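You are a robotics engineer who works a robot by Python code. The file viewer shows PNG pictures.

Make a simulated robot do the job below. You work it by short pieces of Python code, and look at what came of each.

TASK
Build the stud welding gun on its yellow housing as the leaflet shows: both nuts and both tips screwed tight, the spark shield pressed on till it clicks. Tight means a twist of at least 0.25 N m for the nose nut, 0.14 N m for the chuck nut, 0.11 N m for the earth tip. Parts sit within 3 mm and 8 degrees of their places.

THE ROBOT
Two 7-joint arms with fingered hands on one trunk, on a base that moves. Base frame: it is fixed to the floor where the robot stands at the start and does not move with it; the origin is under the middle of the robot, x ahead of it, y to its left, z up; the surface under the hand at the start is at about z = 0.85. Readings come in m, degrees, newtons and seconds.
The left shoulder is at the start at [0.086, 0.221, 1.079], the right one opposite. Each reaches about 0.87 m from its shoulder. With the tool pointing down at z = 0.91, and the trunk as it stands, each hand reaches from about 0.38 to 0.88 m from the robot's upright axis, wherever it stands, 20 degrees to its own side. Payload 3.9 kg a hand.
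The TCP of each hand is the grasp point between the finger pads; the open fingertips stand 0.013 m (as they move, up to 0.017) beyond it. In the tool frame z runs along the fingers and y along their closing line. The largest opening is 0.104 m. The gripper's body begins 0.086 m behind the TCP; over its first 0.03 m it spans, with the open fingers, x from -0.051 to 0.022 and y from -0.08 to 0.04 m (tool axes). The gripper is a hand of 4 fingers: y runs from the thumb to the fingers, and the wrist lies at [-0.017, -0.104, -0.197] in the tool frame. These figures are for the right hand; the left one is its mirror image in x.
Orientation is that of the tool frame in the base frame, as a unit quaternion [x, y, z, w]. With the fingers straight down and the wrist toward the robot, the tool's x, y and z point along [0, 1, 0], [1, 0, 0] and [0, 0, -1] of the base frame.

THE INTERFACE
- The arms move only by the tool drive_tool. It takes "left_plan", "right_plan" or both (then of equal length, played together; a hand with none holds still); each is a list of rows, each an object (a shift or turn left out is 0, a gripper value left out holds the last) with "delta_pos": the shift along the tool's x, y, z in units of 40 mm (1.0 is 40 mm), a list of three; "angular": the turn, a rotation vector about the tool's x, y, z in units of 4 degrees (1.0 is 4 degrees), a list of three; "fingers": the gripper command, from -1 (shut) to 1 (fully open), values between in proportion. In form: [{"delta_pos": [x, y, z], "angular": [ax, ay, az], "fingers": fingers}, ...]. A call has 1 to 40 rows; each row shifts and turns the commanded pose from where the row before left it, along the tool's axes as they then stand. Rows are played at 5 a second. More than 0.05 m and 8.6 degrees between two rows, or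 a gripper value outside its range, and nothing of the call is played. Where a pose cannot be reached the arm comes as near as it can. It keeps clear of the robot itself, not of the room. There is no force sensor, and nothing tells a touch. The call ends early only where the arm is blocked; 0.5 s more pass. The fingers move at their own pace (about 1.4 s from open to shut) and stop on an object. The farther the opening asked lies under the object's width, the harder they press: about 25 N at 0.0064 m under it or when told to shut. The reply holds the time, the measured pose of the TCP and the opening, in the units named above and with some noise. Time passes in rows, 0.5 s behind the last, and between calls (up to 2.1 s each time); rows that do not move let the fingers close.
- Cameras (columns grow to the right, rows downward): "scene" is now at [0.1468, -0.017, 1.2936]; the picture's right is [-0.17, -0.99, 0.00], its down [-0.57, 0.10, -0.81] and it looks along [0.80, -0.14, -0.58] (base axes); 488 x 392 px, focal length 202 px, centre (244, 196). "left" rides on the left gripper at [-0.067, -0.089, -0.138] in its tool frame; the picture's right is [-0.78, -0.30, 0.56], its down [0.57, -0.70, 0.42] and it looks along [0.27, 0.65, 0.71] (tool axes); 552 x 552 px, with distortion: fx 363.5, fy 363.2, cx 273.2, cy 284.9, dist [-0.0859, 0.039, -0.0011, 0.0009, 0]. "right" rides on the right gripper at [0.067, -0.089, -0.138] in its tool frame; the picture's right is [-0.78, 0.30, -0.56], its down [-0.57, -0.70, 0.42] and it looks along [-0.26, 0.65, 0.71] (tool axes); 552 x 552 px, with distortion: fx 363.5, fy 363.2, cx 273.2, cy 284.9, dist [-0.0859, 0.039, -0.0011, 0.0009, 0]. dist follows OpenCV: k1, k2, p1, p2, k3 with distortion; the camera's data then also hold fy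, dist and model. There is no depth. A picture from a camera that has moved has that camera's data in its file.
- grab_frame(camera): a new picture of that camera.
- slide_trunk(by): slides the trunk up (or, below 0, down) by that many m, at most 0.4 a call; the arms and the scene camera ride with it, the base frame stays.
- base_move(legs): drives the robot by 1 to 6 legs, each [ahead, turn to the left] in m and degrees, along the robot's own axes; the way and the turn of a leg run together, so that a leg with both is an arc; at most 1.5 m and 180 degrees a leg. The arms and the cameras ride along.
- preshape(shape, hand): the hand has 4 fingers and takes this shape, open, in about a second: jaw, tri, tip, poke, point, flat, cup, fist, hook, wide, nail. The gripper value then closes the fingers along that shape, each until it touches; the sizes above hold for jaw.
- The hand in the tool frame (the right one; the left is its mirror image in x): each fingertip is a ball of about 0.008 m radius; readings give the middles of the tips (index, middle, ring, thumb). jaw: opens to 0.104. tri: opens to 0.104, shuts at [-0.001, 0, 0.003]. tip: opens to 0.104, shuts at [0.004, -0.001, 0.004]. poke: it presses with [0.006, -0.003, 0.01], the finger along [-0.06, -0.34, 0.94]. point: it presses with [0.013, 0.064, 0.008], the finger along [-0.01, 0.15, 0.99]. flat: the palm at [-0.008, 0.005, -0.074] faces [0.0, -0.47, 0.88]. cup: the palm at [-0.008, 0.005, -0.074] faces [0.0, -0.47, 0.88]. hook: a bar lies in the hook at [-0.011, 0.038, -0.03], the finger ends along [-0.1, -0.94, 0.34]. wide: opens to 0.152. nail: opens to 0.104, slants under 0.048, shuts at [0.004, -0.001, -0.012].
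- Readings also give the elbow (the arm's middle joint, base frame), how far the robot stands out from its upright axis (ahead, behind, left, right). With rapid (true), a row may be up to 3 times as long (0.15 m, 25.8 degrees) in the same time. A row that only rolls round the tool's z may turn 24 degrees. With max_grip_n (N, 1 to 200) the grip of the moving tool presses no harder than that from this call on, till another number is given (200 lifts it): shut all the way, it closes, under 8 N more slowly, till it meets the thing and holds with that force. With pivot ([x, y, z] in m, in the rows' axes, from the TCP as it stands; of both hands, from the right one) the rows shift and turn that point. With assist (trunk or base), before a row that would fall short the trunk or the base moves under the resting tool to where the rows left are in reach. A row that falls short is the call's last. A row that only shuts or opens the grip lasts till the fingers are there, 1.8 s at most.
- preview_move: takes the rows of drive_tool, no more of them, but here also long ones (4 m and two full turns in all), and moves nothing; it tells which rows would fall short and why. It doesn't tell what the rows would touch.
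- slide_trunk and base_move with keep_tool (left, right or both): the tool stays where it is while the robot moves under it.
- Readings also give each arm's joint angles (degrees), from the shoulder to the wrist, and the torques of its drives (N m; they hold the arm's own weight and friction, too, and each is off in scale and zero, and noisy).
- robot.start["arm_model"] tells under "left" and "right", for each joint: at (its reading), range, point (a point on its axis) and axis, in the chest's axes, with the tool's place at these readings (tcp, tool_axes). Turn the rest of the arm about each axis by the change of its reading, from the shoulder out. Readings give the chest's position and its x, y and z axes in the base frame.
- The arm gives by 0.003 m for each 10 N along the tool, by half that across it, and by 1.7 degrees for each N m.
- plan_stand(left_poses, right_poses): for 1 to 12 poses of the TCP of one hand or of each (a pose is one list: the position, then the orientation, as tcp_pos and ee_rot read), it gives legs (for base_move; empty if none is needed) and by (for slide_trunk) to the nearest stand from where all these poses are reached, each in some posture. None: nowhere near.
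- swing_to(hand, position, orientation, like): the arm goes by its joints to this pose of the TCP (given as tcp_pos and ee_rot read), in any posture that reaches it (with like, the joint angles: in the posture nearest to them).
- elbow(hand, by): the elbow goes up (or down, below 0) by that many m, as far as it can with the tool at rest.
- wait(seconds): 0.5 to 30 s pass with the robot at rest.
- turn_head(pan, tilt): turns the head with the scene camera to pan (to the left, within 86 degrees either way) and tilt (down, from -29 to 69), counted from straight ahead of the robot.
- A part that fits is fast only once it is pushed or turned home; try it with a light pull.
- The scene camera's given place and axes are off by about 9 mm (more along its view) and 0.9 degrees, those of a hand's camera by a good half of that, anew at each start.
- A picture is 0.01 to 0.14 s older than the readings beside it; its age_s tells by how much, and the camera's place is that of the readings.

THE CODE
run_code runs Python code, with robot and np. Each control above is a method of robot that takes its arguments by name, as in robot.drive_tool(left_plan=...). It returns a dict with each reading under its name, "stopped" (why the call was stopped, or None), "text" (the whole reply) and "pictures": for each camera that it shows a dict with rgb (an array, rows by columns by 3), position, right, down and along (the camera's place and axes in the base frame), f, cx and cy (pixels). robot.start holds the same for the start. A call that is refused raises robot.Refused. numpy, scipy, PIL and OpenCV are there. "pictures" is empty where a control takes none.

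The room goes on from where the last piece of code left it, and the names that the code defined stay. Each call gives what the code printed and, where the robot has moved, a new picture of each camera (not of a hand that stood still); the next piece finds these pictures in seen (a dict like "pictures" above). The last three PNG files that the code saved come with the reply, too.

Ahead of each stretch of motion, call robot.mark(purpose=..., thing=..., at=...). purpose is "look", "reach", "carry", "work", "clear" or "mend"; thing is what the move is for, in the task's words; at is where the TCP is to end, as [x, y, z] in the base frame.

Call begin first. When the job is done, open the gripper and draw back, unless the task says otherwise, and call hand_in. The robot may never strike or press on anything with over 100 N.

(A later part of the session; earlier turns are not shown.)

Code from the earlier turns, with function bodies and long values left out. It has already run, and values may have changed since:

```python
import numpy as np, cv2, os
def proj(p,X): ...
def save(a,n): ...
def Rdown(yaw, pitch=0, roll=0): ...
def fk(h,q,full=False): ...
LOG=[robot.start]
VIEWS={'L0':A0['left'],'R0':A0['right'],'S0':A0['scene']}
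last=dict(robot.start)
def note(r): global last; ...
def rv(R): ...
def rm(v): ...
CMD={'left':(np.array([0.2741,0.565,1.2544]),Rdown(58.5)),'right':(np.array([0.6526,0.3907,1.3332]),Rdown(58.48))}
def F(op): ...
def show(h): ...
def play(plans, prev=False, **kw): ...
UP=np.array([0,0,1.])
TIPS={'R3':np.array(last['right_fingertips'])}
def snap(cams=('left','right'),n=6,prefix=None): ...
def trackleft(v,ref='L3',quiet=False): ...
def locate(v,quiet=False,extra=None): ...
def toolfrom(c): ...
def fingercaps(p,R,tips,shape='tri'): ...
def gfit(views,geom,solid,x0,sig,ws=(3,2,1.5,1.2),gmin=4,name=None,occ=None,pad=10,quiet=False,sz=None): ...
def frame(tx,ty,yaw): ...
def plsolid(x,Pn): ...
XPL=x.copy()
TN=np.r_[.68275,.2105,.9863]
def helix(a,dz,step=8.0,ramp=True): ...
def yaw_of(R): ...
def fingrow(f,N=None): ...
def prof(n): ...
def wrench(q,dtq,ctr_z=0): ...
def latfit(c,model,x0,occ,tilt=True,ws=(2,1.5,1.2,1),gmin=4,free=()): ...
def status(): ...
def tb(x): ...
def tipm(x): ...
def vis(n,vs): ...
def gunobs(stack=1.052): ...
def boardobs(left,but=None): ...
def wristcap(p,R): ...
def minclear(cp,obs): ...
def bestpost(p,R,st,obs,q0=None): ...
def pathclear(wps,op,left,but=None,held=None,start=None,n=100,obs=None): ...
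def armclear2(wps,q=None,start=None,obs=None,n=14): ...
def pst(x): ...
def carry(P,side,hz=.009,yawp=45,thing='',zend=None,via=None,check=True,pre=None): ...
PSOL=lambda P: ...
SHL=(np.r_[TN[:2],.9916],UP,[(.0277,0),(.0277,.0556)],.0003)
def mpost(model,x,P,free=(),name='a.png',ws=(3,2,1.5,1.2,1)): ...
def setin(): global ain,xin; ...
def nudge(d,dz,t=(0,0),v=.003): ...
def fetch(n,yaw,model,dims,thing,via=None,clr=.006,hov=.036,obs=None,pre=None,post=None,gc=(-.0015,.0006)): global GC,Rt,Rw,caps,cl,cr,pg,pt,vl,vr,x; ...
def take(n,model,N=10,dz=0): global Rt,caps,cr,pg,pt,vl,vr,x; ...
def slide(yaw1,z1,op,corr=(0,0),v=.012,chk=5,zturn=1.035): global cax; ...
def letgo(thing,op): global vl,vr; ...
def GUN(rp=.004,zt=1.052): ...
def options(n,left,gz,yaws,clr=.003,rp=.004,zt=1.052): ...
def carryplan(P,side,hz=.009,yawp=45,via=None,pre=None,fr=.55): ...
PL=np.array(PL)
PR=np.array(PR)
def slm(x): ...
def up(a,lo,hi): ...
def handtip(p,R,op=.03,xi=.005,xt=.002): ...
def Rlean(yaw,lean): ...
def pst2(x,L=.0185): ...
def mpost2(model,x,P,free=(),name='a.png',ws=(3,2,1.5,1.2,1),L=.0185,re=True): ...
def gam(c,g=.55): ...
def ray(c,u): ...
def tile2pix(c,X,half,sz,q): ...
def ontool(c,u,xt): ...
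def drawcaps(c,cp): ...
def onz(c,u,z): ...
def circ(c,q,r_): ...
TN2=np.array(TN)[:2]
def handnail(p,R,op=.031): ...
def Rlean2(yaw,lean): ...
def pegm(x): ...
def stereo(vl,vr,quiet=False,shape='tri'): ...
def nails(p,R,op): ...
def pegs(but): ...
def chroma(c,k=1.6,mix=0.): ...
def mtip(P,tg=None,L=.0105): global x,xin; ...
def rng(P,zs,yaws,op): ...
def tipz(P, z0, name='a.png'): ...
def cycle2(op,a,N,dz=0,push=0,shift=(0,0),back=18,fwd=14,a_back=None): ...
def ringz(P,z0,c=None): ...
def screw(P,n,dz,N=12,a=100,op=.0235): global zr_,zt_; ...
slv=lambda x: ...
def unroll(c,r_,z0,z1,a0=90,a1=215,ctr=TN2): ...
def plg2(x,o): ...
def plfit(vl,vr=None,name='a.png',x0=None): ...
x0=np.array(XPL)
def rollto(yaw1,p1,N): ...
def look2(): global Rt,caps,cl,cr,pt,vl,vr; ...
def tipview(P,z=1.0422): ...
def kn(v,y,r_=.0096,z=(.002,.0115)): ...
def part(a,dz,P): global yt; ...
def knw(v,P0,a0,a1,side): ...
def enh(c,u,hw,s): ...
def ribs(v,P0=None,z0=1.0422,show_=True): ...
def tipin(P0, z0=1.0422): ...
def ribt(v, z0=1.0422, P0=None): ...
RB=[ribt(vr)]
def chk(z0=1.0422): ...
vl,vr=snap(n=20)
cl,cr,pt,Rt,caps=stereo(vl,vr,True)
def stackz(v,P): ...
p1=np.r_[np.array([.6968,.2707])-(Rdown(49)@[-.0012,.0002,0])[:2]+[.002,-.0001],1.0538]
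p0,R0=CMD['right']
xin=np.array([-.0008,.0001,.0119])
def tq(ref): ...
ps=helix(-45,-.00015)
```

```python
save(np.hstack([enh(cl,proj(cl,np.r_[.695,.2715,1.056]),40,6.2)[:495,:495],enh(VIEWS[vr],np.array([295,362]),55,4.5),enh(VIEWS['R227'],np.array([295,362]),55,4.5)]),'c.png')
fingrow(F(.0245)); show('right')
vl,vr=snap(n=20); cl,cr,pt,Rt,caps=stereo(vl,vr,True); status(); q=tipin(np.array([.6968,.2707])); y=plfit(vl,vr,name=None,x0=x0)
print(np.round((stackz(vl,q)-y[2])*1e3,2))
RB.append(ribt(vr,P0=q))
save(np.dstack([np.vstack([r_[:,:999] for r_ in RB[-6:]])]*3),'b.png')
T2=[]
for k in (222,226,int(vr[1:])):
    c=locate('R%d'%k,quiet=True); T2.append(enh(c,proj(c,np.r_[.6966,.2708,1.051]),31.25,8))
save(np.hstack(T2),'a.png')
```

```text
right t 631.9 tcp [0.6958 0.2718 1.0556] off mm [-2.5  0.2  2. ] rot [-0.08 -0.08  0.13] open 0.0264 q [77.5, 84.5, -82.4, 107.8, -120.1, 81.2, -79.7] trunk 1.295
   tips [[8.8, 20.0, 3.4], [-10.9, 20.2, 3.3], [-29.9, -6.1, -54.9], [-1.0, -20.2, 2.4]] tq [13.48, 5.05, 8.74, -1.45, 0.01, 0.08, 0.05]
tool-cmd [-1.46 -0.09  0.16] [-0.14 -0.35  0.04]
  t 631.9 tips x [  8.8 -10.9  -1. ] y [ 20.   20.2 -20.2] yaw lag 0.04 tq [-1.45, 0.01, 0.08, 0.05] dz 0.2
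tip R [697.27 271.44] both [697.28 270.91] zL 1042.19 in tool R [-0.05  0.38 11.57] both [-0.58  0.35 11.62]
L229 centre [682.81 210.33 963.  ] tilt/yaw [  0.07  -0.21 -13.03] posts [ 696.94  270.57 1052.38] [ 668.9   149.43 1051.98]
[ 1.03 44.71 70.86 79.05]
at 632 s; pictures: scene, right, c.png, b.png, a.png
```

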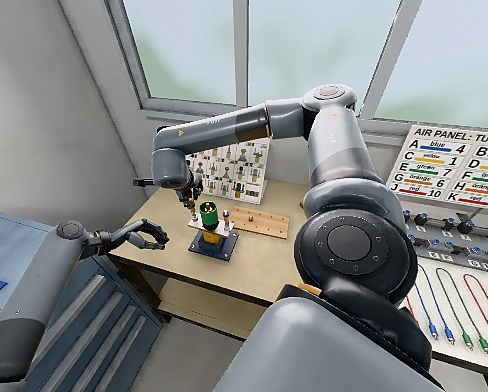

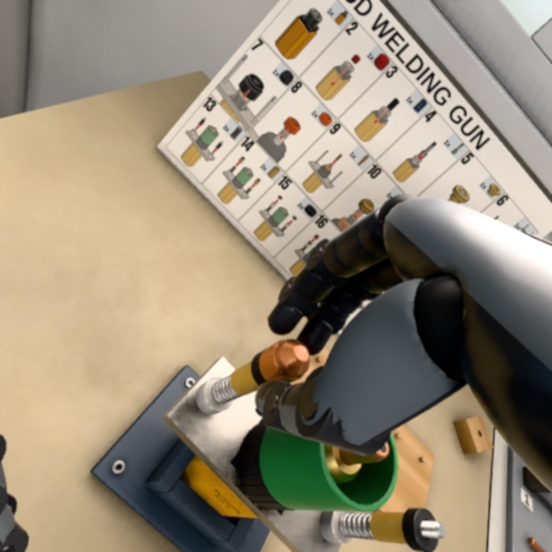

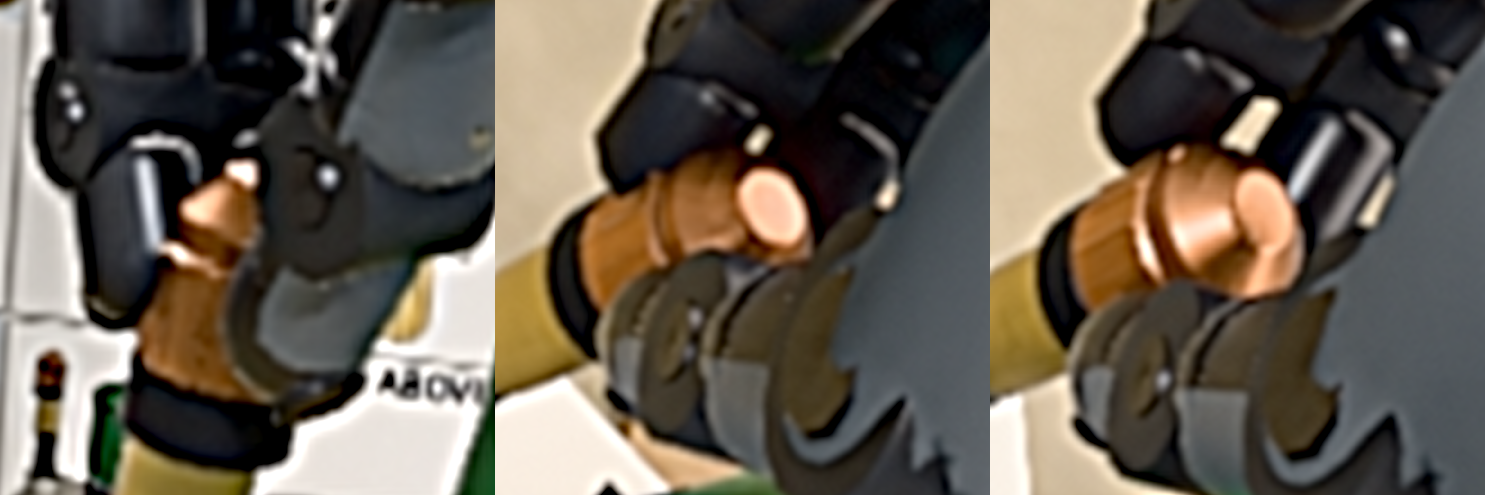

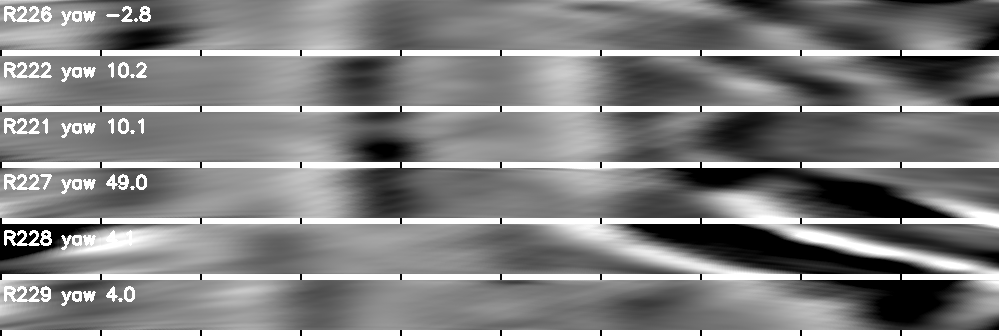

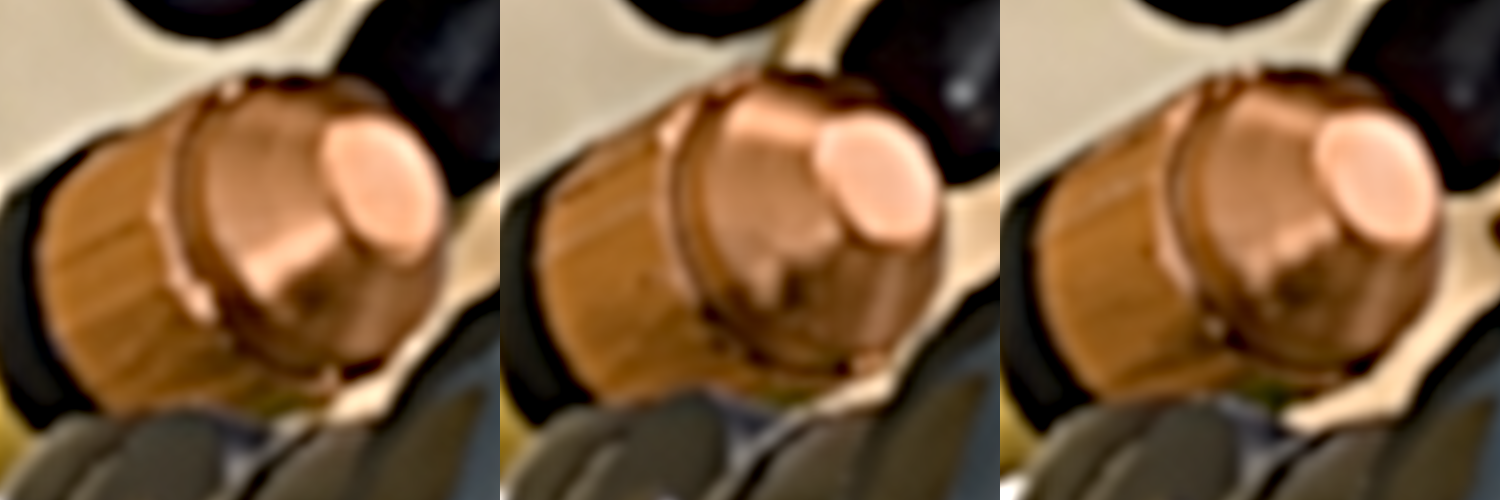

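```python
p1=np.r_[np.array([.6969,.2707])-(Rdown(50)@[-.0012,.0002,0])[:2]+[.0014,-.0001],1.0538]; print(p1)
rollto(50,p1,18); chk(); q=tipin(np.array([.6968,.2707])); TQA=np.array(last['right_joint torques']); vA=vr
save(np.hstack([enh(cl,proj(cl,np.r_[.695,.2715,1.056]),40,6.2)[:495,:495],enh(VIEWS[vr],np.array([295,362]),55,4.5),enh(VIEWS['R227'],np.array([295,362]),55,4.5)]),'a.png')
```

```text
[0.69725219 0.27121814 1.0538    ]
right t 634.3 tcp [0.696  0.2722 1.0537] off mm [-1.3  1.  -0.1] rot [-0.04 -0.11  0.12] open 0.0152 q [72.3, 98.0, -82.9, 110.6, -110.1, 45.3, -129.4] trunk 1.295
   tips [[8.2, 11.9, 3.0], [-10.7, 11.1, 3.0], [-29.9, -6.1, -54.9], [0.1, -13.2, 1.2]] tq [11.43, 6.8, 8.48, -1.31, 0.45, -0.56, 0.06]
tool-cmd [-4.48  2.51  3.81] [-0.18 -0.4   0.01]
  t 634.3 tips x [  8.2 -10.7   0.1] y [ 11.9  11.1 -13.2] yaw lag 0.01 tq [-1.31, 0.45, -0.56, 0.06] dz 3.8
tip R [694.97 270.67] both [696.46 271.25] zL 1042.89 in tool R [-3.54 -0.96 15.45] both [-4.3   0.45 15.44]
at 636 s; pictures: scene, right, b.png, a.png
```

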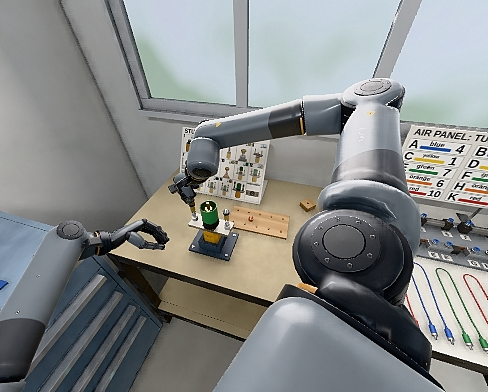

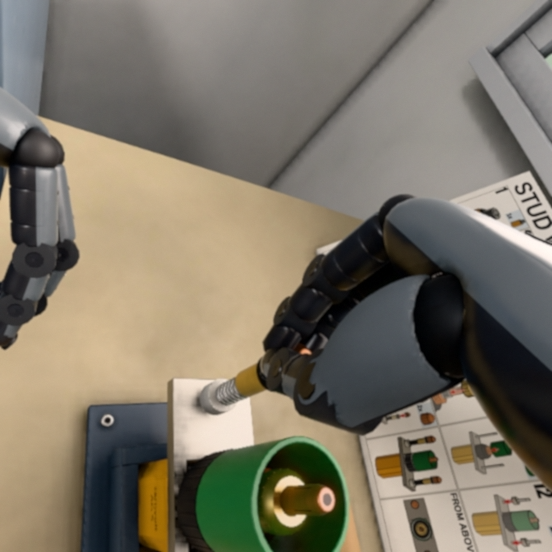

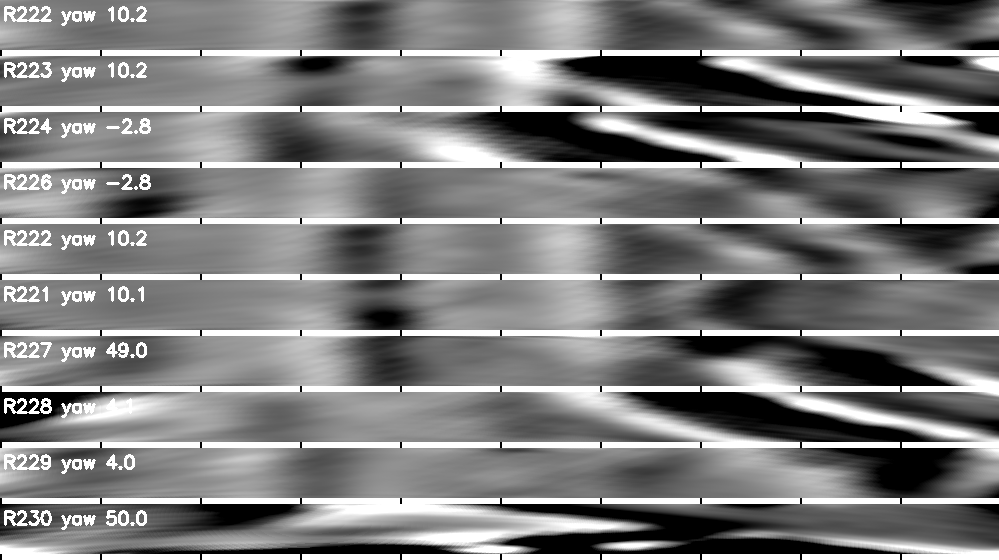

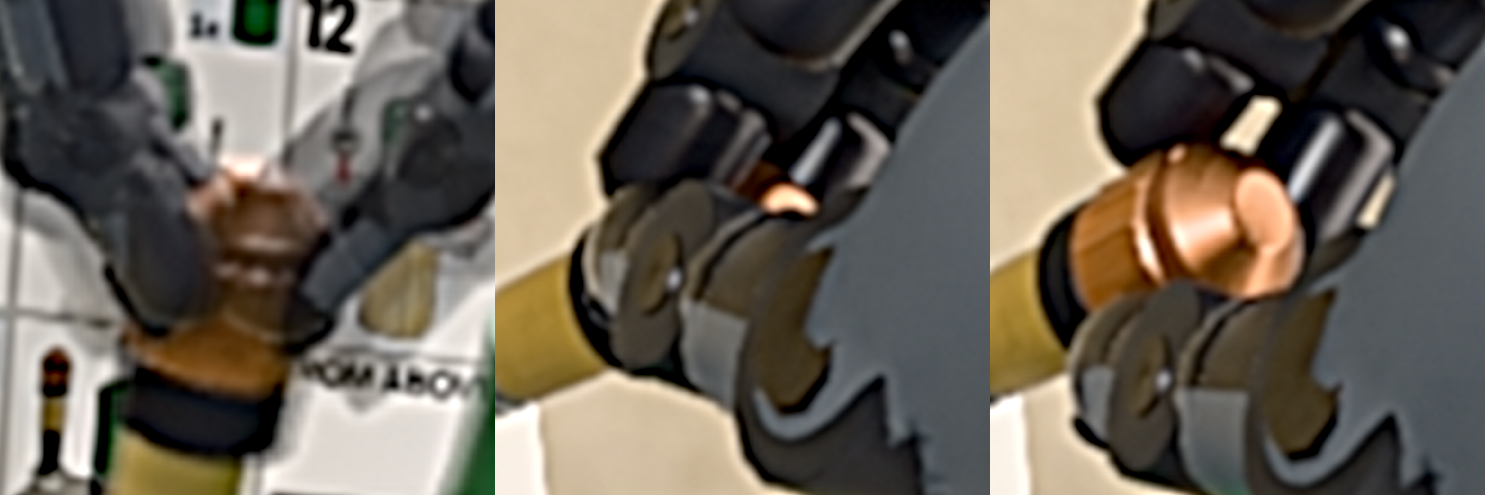

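```python
look2()
save(np.hstack([enh(cl,proj(cl,np.r_[.695,.2715,1.062]),48,8),enh(VIEWS[vr],np.array([295,352]),64,6)]),'a.png')
print(last['text'][-900:] if 0 else '')
print(robot.start.keys())
```

```text
tool-cmd [-4.48  2.51  3.81] [-0.18 -0.4   0.01]

dict_keys(['stopped', 'text', 'time', 'left_tcp_pos', 'left_ee_rot', 'left_opening', 'left_shape', 'left_fingertips', 'left_joint angles', 'left_joint torques', 'left_elbow', 'right_tcp_pos', 'right_ee_rot', 'right_opening', 'right_shape', 'right_fingertips', 'right_joint angles', 'right_joint torques', 'right_elbow', 'trunk travel left (down, up)', 'robot x, y, heading', 'stands out', 'chest position', 'chest axes', 'head pan, tilt', 'pictures', 'arm_model'])
at 636 s; pictures: a.png
```

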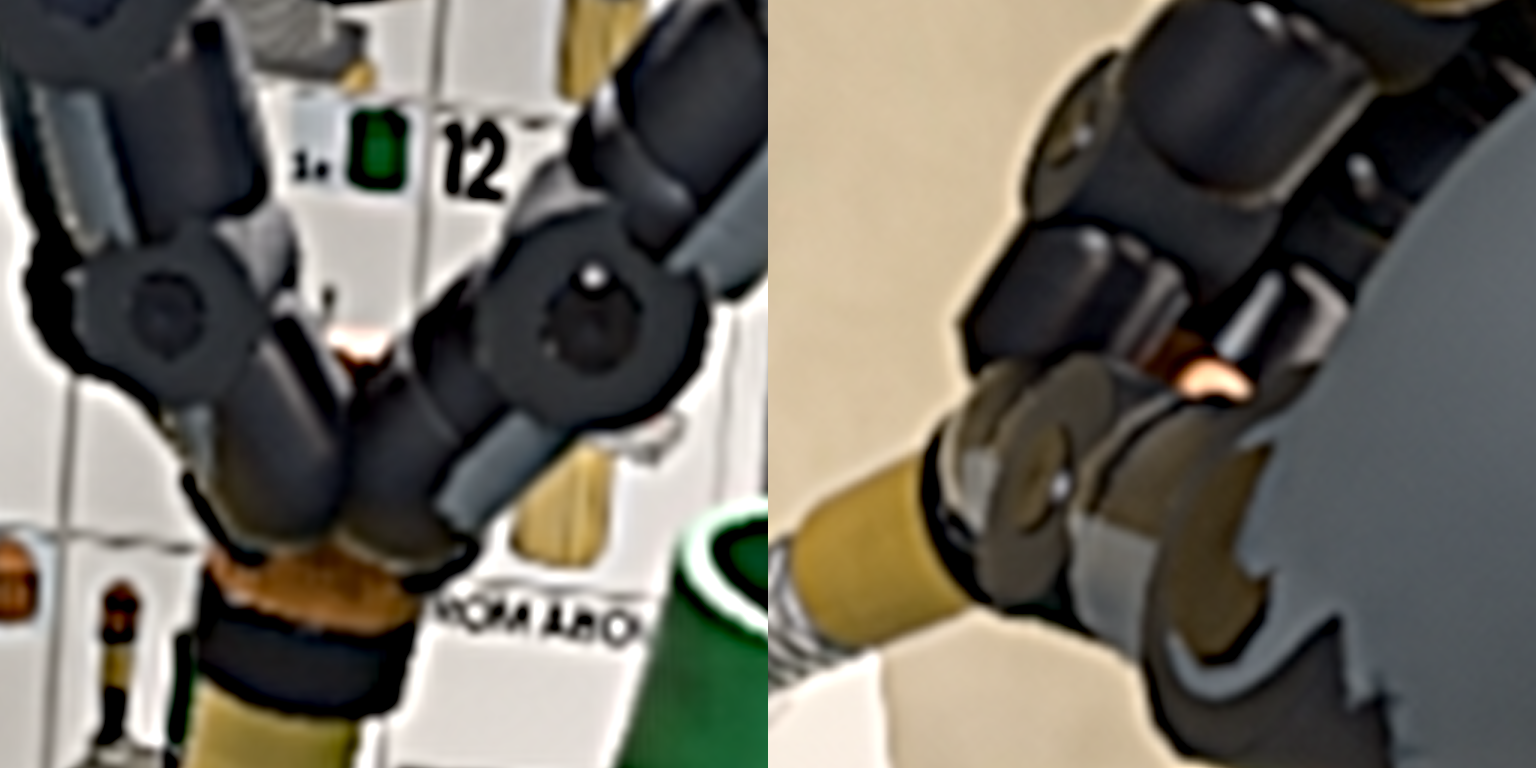

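```python
import inspect
robot.mark(purpose='mend',thing='earth tip',at=[0.697,0.271,1.054])
fingrow(F(.0245),N=12)
look2(); status()
print(PL,PR)
```

```text
tool-cmd [-1.4   0.63 -0.15] [-0.05 -0.27  0.07]
  t 637.5 tips x [  9.1 -10.5   0.3] y [ 19.8  20.1 -22.2] yaw lag 0.07 tq [-1.54, 0.45, -0.47, 0.06] dz -0.1
[0.6951 0.2718 1.0519] [0.6699 0.1503 1.0515]
at 637 s; pictures: scene, right
```

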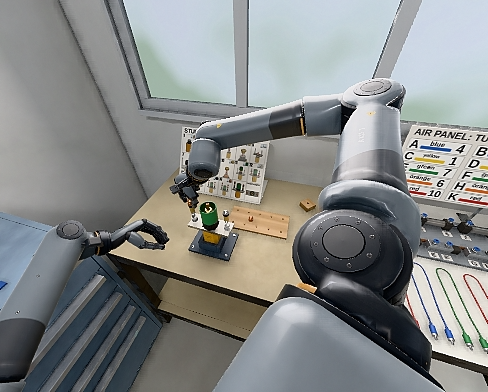

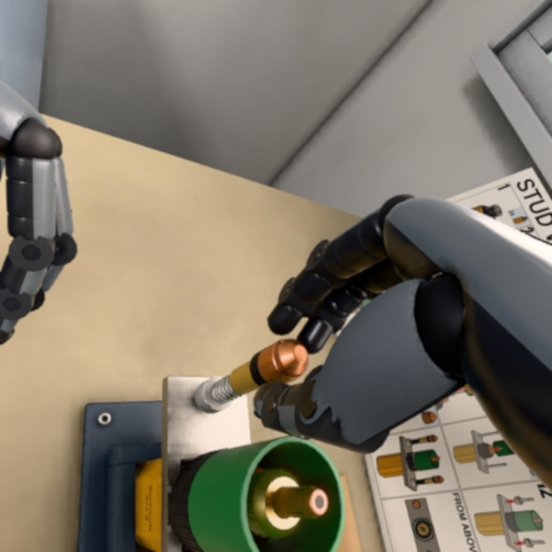

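```python
print(x0 if 'x0' in globals() else None)
print(XPL)
y=plfit(vl,vr,name='b.png')
q=tipin(PL[:2]+np.array([.0015,-.001]))
print(last['right_fingertips'], last['right_opening'])
```

```text
[ 6.82700195e-01  2.10733996e-01  9.62764193e-01 -9.55905155e-04  1.67406632e-03 -2.09439510e-01  2.88976989e-02  7.58961507e-02  1.05000000e-02  2.10426452e-02  2.49655382e-02  6.21721110e-02  3.82304148e-03
  8.91740629e-02]
[ 6.82700195e-01  2.10733996e-01  9.62764193e-01 -9.55905155e-04  1.67406632e-03 -1.64924867e-01  2.88976989e-02  7.58961507e-02  1.05000000e-02  2.10426452e-02  2.49655382e-02  6.21721110e-02  3.82304148e-03
  8.91740629e-02]
L232 centre [682.92 210.75 962.75] tilt/yaw [  0.08  -0.09 -11.82] posts [ 695.79  271.47 1052.  ] [ 670.32  149.76 1051.86]
tip R [695.32 272.19] both [694.97 272.05] zL 1042.53 in tool R [ 0.67 -0.1  11.41] both [ 0.85 -0.44 11.45]
[[0.0091, 0.0198, 0.0045], [-0.0105, 0.0201, 0.0042], [-0.0298, -0.0077, -0.0543], [0.0003, -0.0222, 0.003]] 0.0254
at 637 s; pictures: b.png, a.png
```

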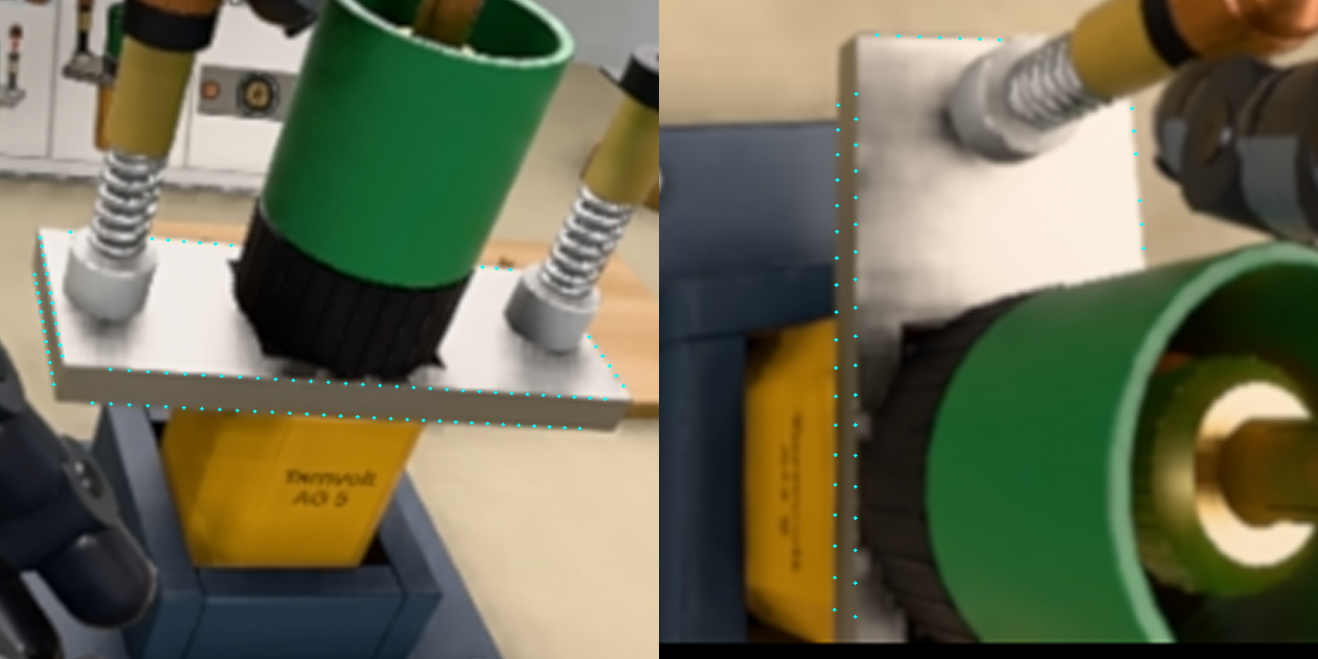

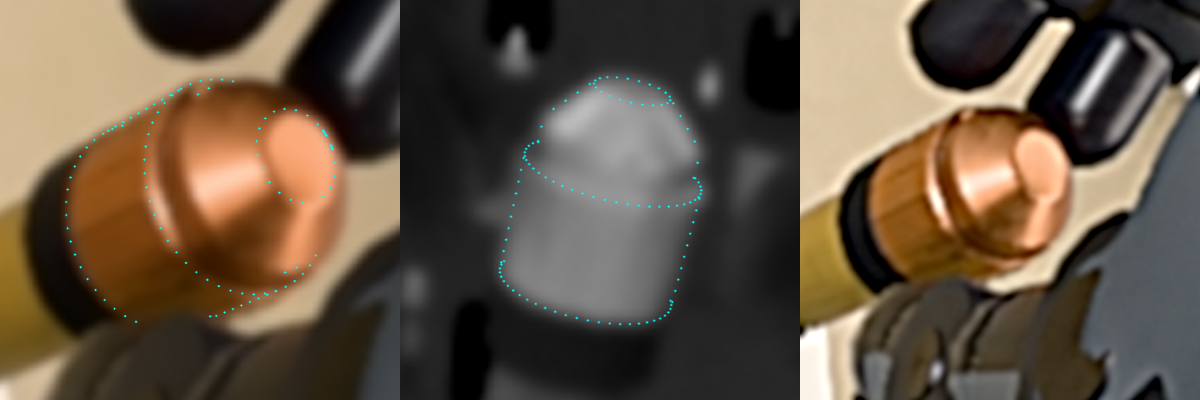

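```python
from scipy.spatial.transform import Rotation as Rot
for i,l in enumerate(LOG):
    if 'right_fingertips' not in l: continue
    if l['time']<520 and not (i>0 and l['right_opening']>0): continue
    if l['time']<520: continue
    T=np.array(l['right_fingertips'])*1e3
    print(i,l['time'],'yaw %.1f'%yaw_of(Rot.from_quat(l['right_ee_rot']).as_matrix()),'z %.1f'%(l['right_tcp_pos'][2]*1e3),'op',l['right_opening'],'x',np.round(T[[0,1,3],0],1),'y',np.round(T[[0,1,3],1],1),'z',np.round(T[[0,1,3],2],1),l['right_joint torques'][3:])
```

```text
222 520.1 yaw -45.0 z 1060.1 op 0.011 x [  8.1 -11.4   0.9] y [ 11.5  12.1 -14.5] z [4.5 3.1 4.1] [-1.17, 0.41, 0.88, 0.03]
223 526.5 yaw -45.1 z 1058.2 op 0.0094 x [  8.1 -10.7  -0.1] y [ 11.5  13.  -15.2] z [4.5 3.3 3.7] [-0.71, 0.79, 0.71, -0.07]
224 532.2 yaw -45.2 z 1056.4 op 0.0105 x [  8.4 -10.8   0.8] y [ 13.   12.4 -14.1] z [4.5 2.7 2. ] [-0.92, 0.64, 0.89, 0.03]
225 538.0 yaw -45.1 z 1056.1 op 0.0098 x [  8.4 -10.8  -1.8] y [ 12.4  12.4 -14.6] z [4.7 2.7 3.2] [-1.36, 0.49, 0.84, -0.03]
226 543.8 yaw -45.1 z 1056.0 op 0.0121 x [  8.  -10.3   0.1] y [ 11.8   9.9 -16.5] z [2.3 3.5 1.5] [-0.67, 0.67, 0.57, 0.04]
227 549.5 yaw -44.7 z 1055.6 op 0.0104 x [  8.  -10.8   0.1] y [ 10.4  10.3 -16.5] z [5.4 2.  1.5] [-0.83, 0.82, 0.52, 0.04]
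228 555.3 yaw -45.2 z 1055.6 op 0.0105 x [  7.8 -10.8  -1.5] y [ 11.9  10.3 -15.2] z [3.5 2.  2.4] [-1.82, -0.01, 0.47, 0.2]
229 561.2 yaw -45.2 z 1055.3 op 0.0075 x [  7.8 -10.8  -1.5] y [ 11.9  10.3 -15.2] z [3.5 2.  2.4] [-2.06, -0.08, 0.57, 0.14]
230 567.3 yaw -45.2 z 1054.5 op 0.0091 x [  8.4 -10.8  -0.3] y [ 13.   11.5 -13.8] z [3.5 3.9 3.2] [-1.91, 0.16, 0.9, 0.12]
231 573.5 yaw -44.8 z 1054.2 op 0.0098 x [  8.4 -11.    1.1] y [ 13.   11.9 -14.1] z [3.5 4.  2.7] [-0.66, 0.54, 0.88, 0.05]
232 579.7 yaw -44.8 z 1054.4 op 0.0119 x [  8.3 -10.3   0. ] y [ 12.1  11.5 -16.2] z [4.8 4.  2. ] [-1.17, 0.28, 0.32, 0.14]
233 585.6 yaw -45.1 z 1057.6 op 0.001 x [  8.3 -10.7   4.8] y [12.9 -8.6 -5. ] z [ 5.  -4.9  0.7] [-1.17, 0.31, 1.08, -0.05]
234 591.7 yaw -45.1 z 1059.2 op 0.0052 x [  6.8 -11.2   1.2] y [ 0.5 10.5 -3.1] z [ 0.   4.  -0.3] [0.74, 2.22, 1.57, -0.29]
235 597.5 yaw -44.6 z 1060.3 op 0.0002 x [  7.8 -11.2  -0.1] y [10.9 -6.8 -5.1] z [ 5.2 -3.2  0.2] [-1.26, 0.76, 1.49, -0.05]
236 600.0 yaw -45.1 z 1052.3 op 0.0251 x [  9.8 -10.9  -0.2] y [ 19.7  21.2 -21.6] z [4.1 3.7 3.5] [-0.93, 0.25, 0.38, 0.05]
237 603.4 yaw 55.0 z 1053.3 op 0.0085 x [  7.5 -11.1   1.2] y [10.5  9.  -9.4] z [3.7 2.3 0.9] [-2.97, -0.07, -1.01, 0.07]
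238 609.9 yaw 55.0 z 1054.8 op 0.0245 x [  9.7 -11.1  -0.5] y [ 20.2  18.9 -20.8] z [4.6 3.8 3.3] [-1.58, 0.48, -0.46, 0.09]
239 612.1 yaw 55.0 z 1055.3 op 0.0113 x [  7.6 -11.5   0.5] y [ 12.8  11.4 -12. ] z [2.8 3.5 1.8] [-1.45, 0.59, -0.63, 0.16]
240 614.0 yaw 10.4 z 1054.9 op 0.0098 x [  7.7 -10.7   1.4] y [11.5 11.8 -8.8] z [2.6 4.6 1. ] [-3.67, -1.48, -0.48, 0.4]
241 619.1 yaw 10.2 z 1052.4 op 0.0253 x [  9.2 -11.1   0.8] y [ 20.6  20.4 -21.8] z [4.1 3.6 2.9] [-1.15, 0.04, 0.03, 0.04]
242 620.4 yaw 10.4 z 1052.8 op 0.0248 x [  9.2 -11.1   0. ] y [ 20.6  20.4 -21. ] z [4.1 3.6 2.9] [-1.37, 0.07, 0.03, 0.08]
243 621.7 yaw 10.4 z 1054.1 op 0.0122 x [  8.3 -11.4  -0.1] y [ 10.7  10.3 -11. ] z [2.2 4.1 2. ] [-2.16, -0.38, -0.07, 0.14]
244 623.1 yaw -2.3 z 1055.3 op 0.0105 x [  7.7 -11.5   1.9] y [13.9  8.5 -8.4] z [3.6 3.2 0.7] [-4.26, -1.86, 0.02, 0.25]
245 626.3 yaw -2.7 z 1054.8 op 0.0235 x [  8.8 -11.1  -0.4] y [ 19.9  19.8 -20.9] z [4.3 3.7 3.1] [-1.33, 0.05, 0.11, 0.08]
246 628.6 yaw 49.1 z 1054.5 op 0.0106 x [  7.8 -11.1  -1.7] y [ 12.3  11.9 -15.4] z [4.5 3.8 3.1] [-1.7, 0.28, -0.48, 0.06]
247 630.4 yaw 4.1 z 1054.9 op 0.0063 x [  6.5 -11.5  -2.2] y [  7.4  11.4 -10.7] z [2.9 4.  2. ] [-2.51, -0.23, 0.54, 0.11]
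248 631.9 yaw 4.1 z 1055.6 op 0.0264 x [  8.8 -10.9  -1. ] y [ 20.   20.2 -20.2] z [3.4 3.3 2.4] [-1.45, 0.01, 0.08, 0.05]
249 634.3 yaw 50.1 z 1053.7 op 0.0152 x [  8.2 -10.7   0.1] y [ 11.9  11.1 -13.2] z [3.  3.  1.2] [-1.31, 0.45, -0.56, 0.06]
250 637.5 yaw 50.0 z 1055.1 op 0.0254 x [  9.1 -10.5   0.3] y [ 19.8  20.1 -22.2] z [4.5 4.2 3. ] [-1.54, 0.45, -0.47, 0.06]
at 637 s; pictures: none, as the robot has not moved
```

```python
g=robot.grab_frame(camera='right'); print(g.keys()); print(g['text'][:600])
w=wrench(last['right_joint angles'],np.zeros(7))
p,Rt_,P,A=fk('right',np.radians(last['right_joint angles']),True)
J=np.r_[np.cross(A,p-P).T,A.T]; print(np.round(np.r_[Rt_.T@J[:3],Rt_.T@J[3:]],3))
```

```text
dict_keys(['stopped', 'text', 'taken', 'pictures'])
taken
axis.z [-0.29  0.91 -0.24 -0.95  0.29  0.46  0.8 ] wrench [0. 0. 0. 0. 0. 0.] sd [0.68 1.18 1.42 0.1  0.1  0.09]
[[ 0.178 -0.489  0.186  0.379  0.157 -0.17   0.035]
 [ 0.259  0.044  0.247 -0.301 -0.107 -0.117  0.013]
 [-0.452 -0.159 -0.417  0.071 -0.007  0.077 -0.01 ]
 [-0.946 -0.32  -0.926  0.292  0.549  0.636 -0.   ]
 [ 0.139 -0.26   0.289  0.145  0.784 -0.616  0.602]
 [-0.292  0.911 -0.242 -0.945  0.29   0.464  0.799]]
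at 637 s; pictures: none, as the robot has not moved
```

```python
for i,l in enumerate(LOG):
    if 'right_fingertips' not in l or l['time']>520: continue
    T=np.array(l['right_fingertips'])*1e3; p=np.array(l['right_tcp_pos'])
    if np.linalg.norm(p[:2]-TN[:2])<.012 and p[2]<1.08:
        print(i,l['time'],l['right_shape'],'yaw %.1f'%yaw_of(Rot.from_quat(l['right_ee_rot']).as_matrix()),'z %.1f'%(p[2]*1e3),'op',l['right_opening'],'x',np.round(T[[0,1,3],0],1),'y',np.round(T[[0,1,3],1],1),l['right_joint torques'][3:])
```

```text
0.0468 x [ 10.2 -10.9  -0.2] y [ 31.5  31.9 -34.3] [-1.37, 0.26, 0.19, -0.06]
59 127.3 tri yaw -25.7 z 987.5 op 0.0465 x [ 10.2 -10.9  -0.2] y [ 31.5  31.9 -34.3] [0.96, 0.64, 0.26, 0.06]
60 131.1 tri yaw 45.7 z 985.9 op 0.0469 x [  8.7 -10.9  -0.7] y [ 32.4  31.9 -33.7] [-1.2, 0.14, -0.22, 0.06]
61 134.1 tri yaw -25.8 z 985.6 op 0.0463 x [ 10.2 -10.9  -0.2] y [ 30.5  31.9 -34.2] [0.25, -0.35, 0.24, 0.14]
62 137.8 tri yaw 46.2 z 985.1 op 0.0486 x [ 10.  -10.9  -0.2] y [ 32.   31.9 -34.2] [-1.03, 0.16, -0.41, 0.12]
63 140.3 tri yaw -26.1 z 984.8 op 0.0463 x [ 10.7 -11.   -0.6] y [ 31.2  30.8 -33.6] [1.06, 0.06, 0.19, 0.11]
64 143.7 tri yaw 46.0 z 985.4 op 0.0485 x [ 10.5 -11.3   0.1] y [ 32.   30.9 -33.5] [-1.27, 0.06, -0.22, 0.12]
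65 145.5 tri yaw -26.1 z 985.3 op 0.0459 x [ 10.7 -10.5  -0.6] y [ 30.7  30.5 -34.4] [0.77, -0.05, 0.37, 0.09]
66 149.2 tri yaw 46.1 z 985.5 op 0.0477 x [  9.9 -10.7   0.2] y [ 31.4  31.5 -33.7] [-1.51, 0.06, -0.2, 0.15]
67 151.1 tri yaw -25.7 z 985.1 op 0.046 x [ 10.1 -10.6  -1.2] y [ 31.4  29.7 -33.9] [0.67, -0.03, 0.59, 0.08]
68 154.5 tri yaw 45.8 z 985.1 op 0.0484 x [ 10.8 -10.3  -0.4] y [ 32.2  32.  -34. ] [-1.26, 0.01, -0.2, 0.12]
69 156.7 tri yaw -26.0 z 985.2 op 0.0455 x [ 10.8 -10.8  -1.7] y [ 31.6  29.9 -33.4] [0.97, -0.26, 0.29, 0.13]
70 161.2 tri yaw 46.0 z 987.2 op 0.0464 x [ 10.8 -10.8  -0.4] y [ 31.6  29.9 -33.5] [-0.64, 0.45, -0.4, 0.01]
71 163.1 tri yaw -26.2 z 987.0 op 0.0459 x [ 10.8 -10.8  -0.8] y [ 31.6  29.9 -34.5] [0.72, 0.25, 0.29, 0.09]
72 168.4 tri yaw -26.1 z 984.4 op 0.0457 x [ 10.8 -11.   -0.8] y [ 31.6  31.1 -34.5] [0.46, -0.25, 0.58, 0.12]
73 173.1 tri yaw -26.0 z 984.6 op 0.0462 x [ 10.8 -11.   -0.8] y [ 31.6  31.1 -34.5] [0.41, -0.19, 0.46, 0.1]
74 178.0 tri yaw -26.2 z 984.4 op 0.0464 x [ 10.8 -10.8  -0.8] y [ 31.6  30.2 -34.5] [0.64, -0.26, 0.5, 0.19]
75 182.6 tri yaw -25.7 z 985.0 op 0.0463 x [  9.9 -10.8  -0.8] y [ 32.1  30.2 -34.5] [0.78, -0.16, 0.12, 0.18]
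76 187.5 tri yaw -26.0 z 985.6 op 0.0455 x [  9.7 -11.3  -0.4] y [ 30.4  30.7 -33.9] [1.57, 0.41, 0.49, 0.09]
77 192.1 tri yaw -25.7 z 986.2 op 0.0459 x [  9.7 -11.   -1.4] y [ 30.4  30.4 -33.9] [1.46, 0.52, 0.06, 0.1]
78 197.3 tri yaw -25.6 z 985.1 op 0.0452 x [  9.7 -10.9  -4.2] y [ 30.4  32.  -33. ] [0.76, 0.7, 1.19, 0.26]
79 198.4 tri yaw -33.7 z 984.9 op 0.0433 x [  9.7 -10.9  -3.4] y [ 30.4  32.  -33.2] [0.48, 0.79, 1.51, 0.49]
80 199.7 tri yaw -34.8 z 985.0 op 0.0581 x [ 10.5 -11.6  -2. ] y [ 37.3  37.2 -38.3] [0.81, 0.28, 0.39, 0.04]
84 210.6 tri yaw 45.1 z 1047.3 op 0.0227 x [  7.7 -11.2  -0.1] y [ 16.8  16.6 -21.3] [-2.67, 0.3, -0.24, 0.08]
85 211.2 tri yaw 45.2 z 1045.4 op 0.0227 x [  7.7 -11.2  -0.1] y [ 16.8  16.6 -21.3] [-2.95, 0.23, -0.24, 0.09]
86 212.1 tri yaw 45.0 z 1042.6 op 0.0232 x [  8.2 -11.2  -0.1] y [ 16.2  15.6 -21.3] [-1.19, 0.34, 0.26, 0.03]
87 212.8 tri yaw 45.1 z 1044.4 op 0.0234 x [  8.  -11.2  -0.1] y [ 16.6  15.6 -21.3] [-2.65, 0.32, -0.19, -0.02]
88 213.2 tri yaw 45.1 z 1044.5 op 0.0234 x [  8.  -11.2  -0.1] y [ 16.6  15.6 -21.3] [-2.65, 0.35, -0.26, 0.04]
89 214.4 tri yaw 45.1 z 1043.5 op 0.023 x [  7.8 -11.2  -0.1] y [ 16.7  15.6 -21.3] [-1.94, 0.32, 0.0, 0.08]
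90 215.2 tri yaw 45.1 z 1043.4 op 0.0231 x [  8.9 -11.2   1.8] y [ 17.   15.6 -21.1] [-1.93, 0.17, -0.06, 0.07]
91 216.1 tri yaw 45.1 z 1042.9 op 0.0213 x [  7.9 -11.3  -0.3] y [ 16.9  15.1 -20.5] [-2.66, 0.03, -0.23, 0.06]
92 218.4 tri yaw 45.1 z 1032.0 op 0.0214 x [  7.9 -11.3  -1.1] y [ 16.9  15.1 -20.8] [-2.6, 0.39, -0.36, 0.11]
93 219.5 tri yaw 45.1 z 1014.2 op 0.0198 x [  7.9 -11.3  -0.4] y [ 16.9  15.1 -21.3] [-1.93, 0.29, -0.32, 0.08]
94 221.0 tri yaw 45.1 z 1014.4 op 0.0354 x [  8.5 -11.    0.1] y [ 26.6  26.1 -27.5] [-1.76, 0.24, -0.31, 0.04]
99 233.1 tri yaw 45.0 z 1075.2 op 0.0007 x [  7.9 -11.2   0.2] y [ 8.9  8.9 -9.3] [-2.81, 0.28, -0.33, 0.09]
100 234.8 tri yaw 44.8 z 1059.7 op 0.0007 x [  7.9 -11.2   0.2] y [ 8.9  8.9 -9.3] [-3.3, 0.2, -0.34, 0.12]
101 236.0 tri yaw 44.8 z 1046.1 op 0.0007 x [  7.9 -11.2   0.2] y [ 8.9  8.9 -9.3] [-2.89, 0.27, -0.27, 0.06]
102 237.5 tri yaw 44.8 z 1046.4 op 0.0235 x [  7.9 -11.5  -0.1] y [ 19.4  18.5 -19.8] [-2.46, 0.22, -0.27, 0.06]
106 249.1 tri yaw 44.7 z 1079.8 op 0.0198 x [  7.9 -10.2  -1.3] y [ 16.4  14.7 -19.5] [-3.26, 0.22, -0.38, 0.1]
107 250.6 tri yaw 44.7 z 1071.8 op 0.0198 x [  8.2 -10.2   0.8] y [ 17.3  14.7 -20.3] [-3.24, 0.42, -0.6, 0.09]
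108 252.3 tri yaw 44.9 z 1049.8 op 0.0189 x [  8.2 -10.8  -1.2] y [ 17.3  15.9 -18.7] [-2.67, 0.39, -0.49, 0.1]
109 253.6 tri yaw 44.8 z 1041.5 op 0.0194 x [  8.2 -11.1   0.8] y [ 17.3  15.2 -18.9] [-2.41, 0.36, -0.39, 0.11]
110 256.7 tri yaw -50.1 z 1039.7 op 0.0201 x [  7.9 -10.9  -1.1] y [ 15.6  15.6 -19.2] [-0.38, 0.13, 0.53, 0.06]
111 262.0 tri yaw 49.8 z 1037.7 op 0.022 x [  8.1 -11.    0.3] y [ 17.9  16.5 -20. ] [-2.22, 0.25, -0.33, 0.12]
112 265.3 tri yaw -50.0 z 1036.5 op 0.0212 x [  8.3 -11.6   0.5] y [ 18.1  15.3 -18.8] [-0.81, 0.52, 0.86, 0.12]
113 269.3 tri yaw 49.9 z 1037.4 op 0.0215 x [  8.1 -11.    0.2] y [ 19.1  16.4 -22.7] [-1.61, 0.47, -0.41, 0.08]
114 270.1 tri yaw 50.1 z 1037.3 op 0.0195 x [  8.2 -10.5  -0.6] y [ 18.3  15.2 -20. ] [-1.89, 0.5, -0.47, 0.07]
115 272.3 tri yaw -50.2 z 1037.4 op 0.0191 x [  7.7 -11.3  -0.6] y [ 16.4  14.7 -20. ] [-0.79, -0.12, 0.52, 0.13]
116 278.1 tri yaw -50.2 z 1035.4 op 0.0203 x [  7.7 -11.3  -2.1] y [ 17.9  14.7 -18.6] [-1.08, -0.08, 0.83, 0.22]
117 283.7 tri yaw -50.1 z 1035.1 op 0.0175 x [  7.6 -10.4  -1.2] y [ 17.   14.  -19.1] [-0.79, 0.15, 0.38, 0.16]
118 289.3 tri yaw -50.2 z 1035.5 op 0.0203 x [  8.2 -11.   -0.1] y [ 18.7  17.2 -17.6] [-0.73, 0.13, 1.0, 0.06]
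119 295.2 tri yaw -50.3 z 1034.0 op 0.0198 x [  8.2 -11.   -0.7] y [ 18.7  17.2 -17.9] [-0.6, 0.25, 0.74, 0.12]
120 301.2 tri yaw -49.9 z 1035.2 op 0.0194 x [  7.7 -10.8  -0.2] y [ 17.8  15.8 -17.7] [-0.36, 0.22, 0.81, 0.05]
121 307.1 tri yaw -50.0 z 1034.8 op 0.0212 x [  8.9 -10.5  -0.2] y [ 20.1  15.9 -17.7] [-0.8, 0.07, 0.81, 0.11]
122 308.2 tri yaw -60.0 z 1035.0 op 0.0191 x [  8.8 -11.5  -0.6] y [ 19.   15.7 -17.3] [-1.14, 0.07, 1.09, 0.18]
123 314.0 tri yaw -60.2 z 1035.2 op 0.016 x [  8.  -11.2  -2.3] y [ 17.3  14.2 -19.3] [-0.6, 0.47, 0.55, 0.13]
124 320.1 tri yaw -59.9 z 1034.6 op 0.0191 x [  8.3 -10.7  -1. ] y [ 18.5  15.9 -17.4] [-0.78, 0.29, 1.04, 0.09]
125 326.2 tri yaw -60.0 z 1034.6 op 0.0161 x [  8.3 -11.1  -0.8] y [ 16.8  15.3 -18.9] [-0.66, 0.41, 1.0, 0.08]
126 332.0 tri yaw -59.7 z 1033.8 op 0.0156 x [  7.8 -10.7  -1.3] y [ 17.8  13.8 -17.4] [-0.77, 0.24, 0.68, 0.13]
127 337.7 tri yaw -60.1 z 1033.3 op 0.0169 x [  8.3 -10.7   0.1] y [ 17.4  13.8 -17.6] [-1.6, 0.0, 0.81, 0.08]
128 343.5 tri yaw -59.4 z 1032.8 op 0.0187 x [  8.2 -11.5  -2.9] y [ 18.7  14.7 -17.2] [-1.83, -0.09, 1.17, 0.31]
129 344.0 tri yaw -59.4 z 1032.8 op 0.0187 x [  8.2 -10.6  -2.2] y [ 18.7  14.3 -18.2] [-1.64, -0.3, 1.0, 0.4]
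130 344.9 tri yaw -65.5 z 1032.6 op 0.0187 x [  8.2 -10.6  -2.2] y [ 18.7  14.3 -18.2] [-2.34, -0.29, 1.16, 0.45]
131 346.5 tri yaw -66.0 z 1032.3 op 0.0391 x [  9.  -11.2   0.2] y [ 26.4  26.7 -28.3] [-1.05, 0.58, 0.68, 0.04]
135 356.7 tri yaw 44.8 z 1052.9 op 0.0464 x [ 10.1 -11.    0.4] y [ 31.3  30.5 -33. ] [-1.85, 0.29, -0.42, 0.1]
136 357.8 tri yaw 44.8 z 1047.8 op 0.0464 x [ 10.1 -11.    0.4] y [ 31.3  30.5 -33. ] [-2.26, 0.41, -0.39, 0.03]
137 359.2 tri yaw 44.8 z 1048.3 op 0.0461 x [ 10.1 -11.    0.4] y [ 31.3  30.5 -33. ] [-2.18, 0.25, -0.54, 0.1]
138 360.5 tri yaw 44.8 z 1042.9 op 0.0461 x [ 10.1 -11.    0.4] y [ 31.3  30.5 -33. ] [-1.69, 0.27, -0.36, 0.08]
139 361.9 tri yaw 44.8 z 1037.4 op 0.0423 x [ 10.1 -11.1  -1.2] y [ 31.3  29.7 -33.1] [-1.25, 0.18, -0.16, 0.05]
140 362.9 tri yaw 45.2 z 1036.9 op 0.0427 x [  9.8 -11.1  -1.2] y [ 29.4  29.7 -33.1] [-0.55, 0.42, -0.17, -0.09]
141 363.8 tri yaw 45.5 z 1038.8 op 0.042 x [  9.8 -11.1   0.2] y [ 29.4  29.7 -33.5] [-2.29, 0.37, -0.85, 0.19]
142 365.3 tri yaw 45.2 z 1041.2 op 0.0679 x [ 11.2 -10.9  -0.1] y [ 40.9  41.1 -41.9] [-1.96, 0.34, -0.41, 0.05]
at 637 s; pictures: none, as the robot has not moved
```

```python
def tqavg(n=3):
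    ls=[dict(last)]+[note(robot.wait(seconds=.5)) for _ in range(n)]
    t=np.array([l['right_joint torques'] for l in ls]); T=np.mean([l['right_fingertips'] for l in ls],0)*1e3
    print('tq',np.round(t.mean(0),2),'j7',t[:,6],'tips',np.round(T[[0,1,3]],1).tolist()); return t.mean(0)
robot.mark(purpose='work',thing='earth tip',at=[0.698,0.272,1.054])
p,R=CMD['right']; dv=R@np.array([.0017,0,0])
r=note(robot.drive_tool(right_plan=[{'delta_pos':(R.T@dv/.04).tolist()},{'fingers':-1}],max_grip_n=12)); CMD['right']=(p+dv,R); show('right')
RB=[];HV=[]
chk(); q=tipin(np.array([.695,.272])); tq0=np.array(last['right_joint torques'])
```

```text
right t 638.7 tcp [0.694  0.2735 1.0552] off mm [-1.9  1.2  1.4] rot [-0.08 -0.22  0.12] open 0.0121 q [72.3, 97.9, -82.8, 110.8, -110.3, 45.5, -129.1] trunk 1.295
   tips [[8.0, 11.5, 3.0], [-11.3, 12.1, 3.0], [-29.8, -7.5, -56.3], [1.1, -12.4, 1.7]] tq [11.13, 5.93, 8.13, -2.25, -0.04, -0.56, 0.01]
tool-cmd [-2.79  0.08  0.22] [-0.02 -0.37  0.01]
  t 638.7 tips x [  8.  -11.3   1.1] y [ 11.5  12.1 -12.4] yaw lag 0.01 tq [-2.25, -0.04, -0.56, 0.01] dz 0.2
tip R [694.94 271.9 ] both [694.57 271.75] zL 1041.98 in tool R [-1.62  0.72 11.82] both [-1.44  0.36 11.83]
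at 639 s; pictures: scene, right, b.png, a.png
```

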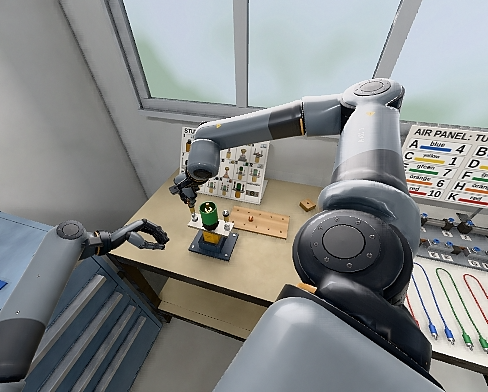

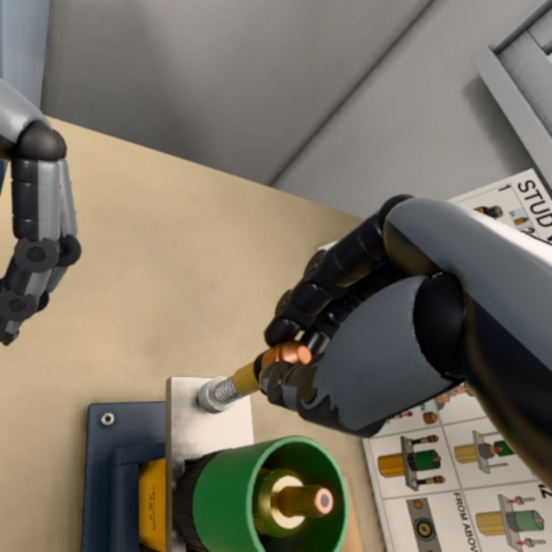

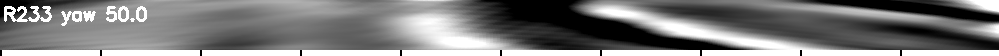

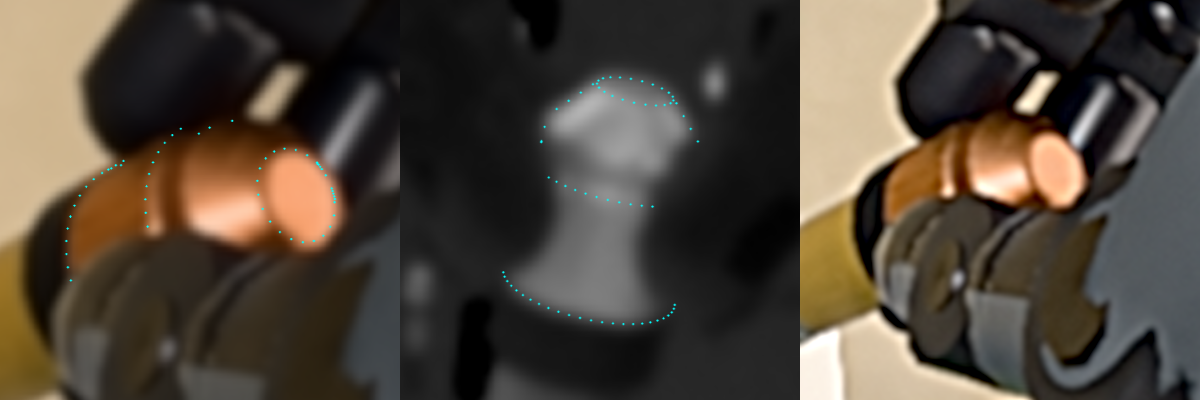

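```python
p,R=CMD['right']; a=22
rows=[{'angular':[0,0,float(a*s/4)]} for s in np.diff(np.r_[0,prof(4)])]
r=note(robot.drive_tool(right_plan=rows,max_grip_n=12)); CMD['right']=(p,R@rm([0,0,np.radians(a)])); show('right')
tq1=tqavg(2); chk(); R_a=Rt.copy(); p_a=pt.copy()
wrench(last['right_joint angles'],tq1-tq0)
```

```text
right t 640.1 tcp [0.6925 0.2721 1.0539] off mm [-3.4 -0.2  0.1] rot [ 0.1  -0.06  0.25] open 0.0092 q [73.6, 92.6, -80.5, 112.2, -119.4, 63.4, -101.8] trunk 1.2967
   tips [[7.9, 10.1, 3.0], [-11.0, 12.3, 3.6], [-30.1, -4.0, -64.9], [0.0, -8.7, 1.1]] tq [13.3, 7.52, 9.59, -2.8, -0.4, -0.15, 0.08]
tq [13.05  7.09  9.59 -2.58 -0.52 -0.28  0.13] j7 [0.08 0.14 0.17] tips [[8.2, 9.4, 3.1], [-11.1, 11.4, 3.7], [0.2, -9.2, 1.6]]
tool-cmd [-2.75 -0.36  0.18] [ 0.11 -0.25  0.26]
  t 641.2 tips x [  8.4 -11.2  -0.2] y [ 9.  10.9 -9. ] yaw lag 0.26 tq [-2.45, -0.56, -0.32, 0.17] dz 0.2
axis.z [-0.3   0.92 -0.22 -0.96  0.25  0.59  0.8 ] wrench [-1.1  -0.09 -4.4  -0.03 -0.02  0.15] sd [0.79 0.97 1.37 0.1  0.1  0.08]
at 641 s; pictures: scene, right, b.png, a.png
```

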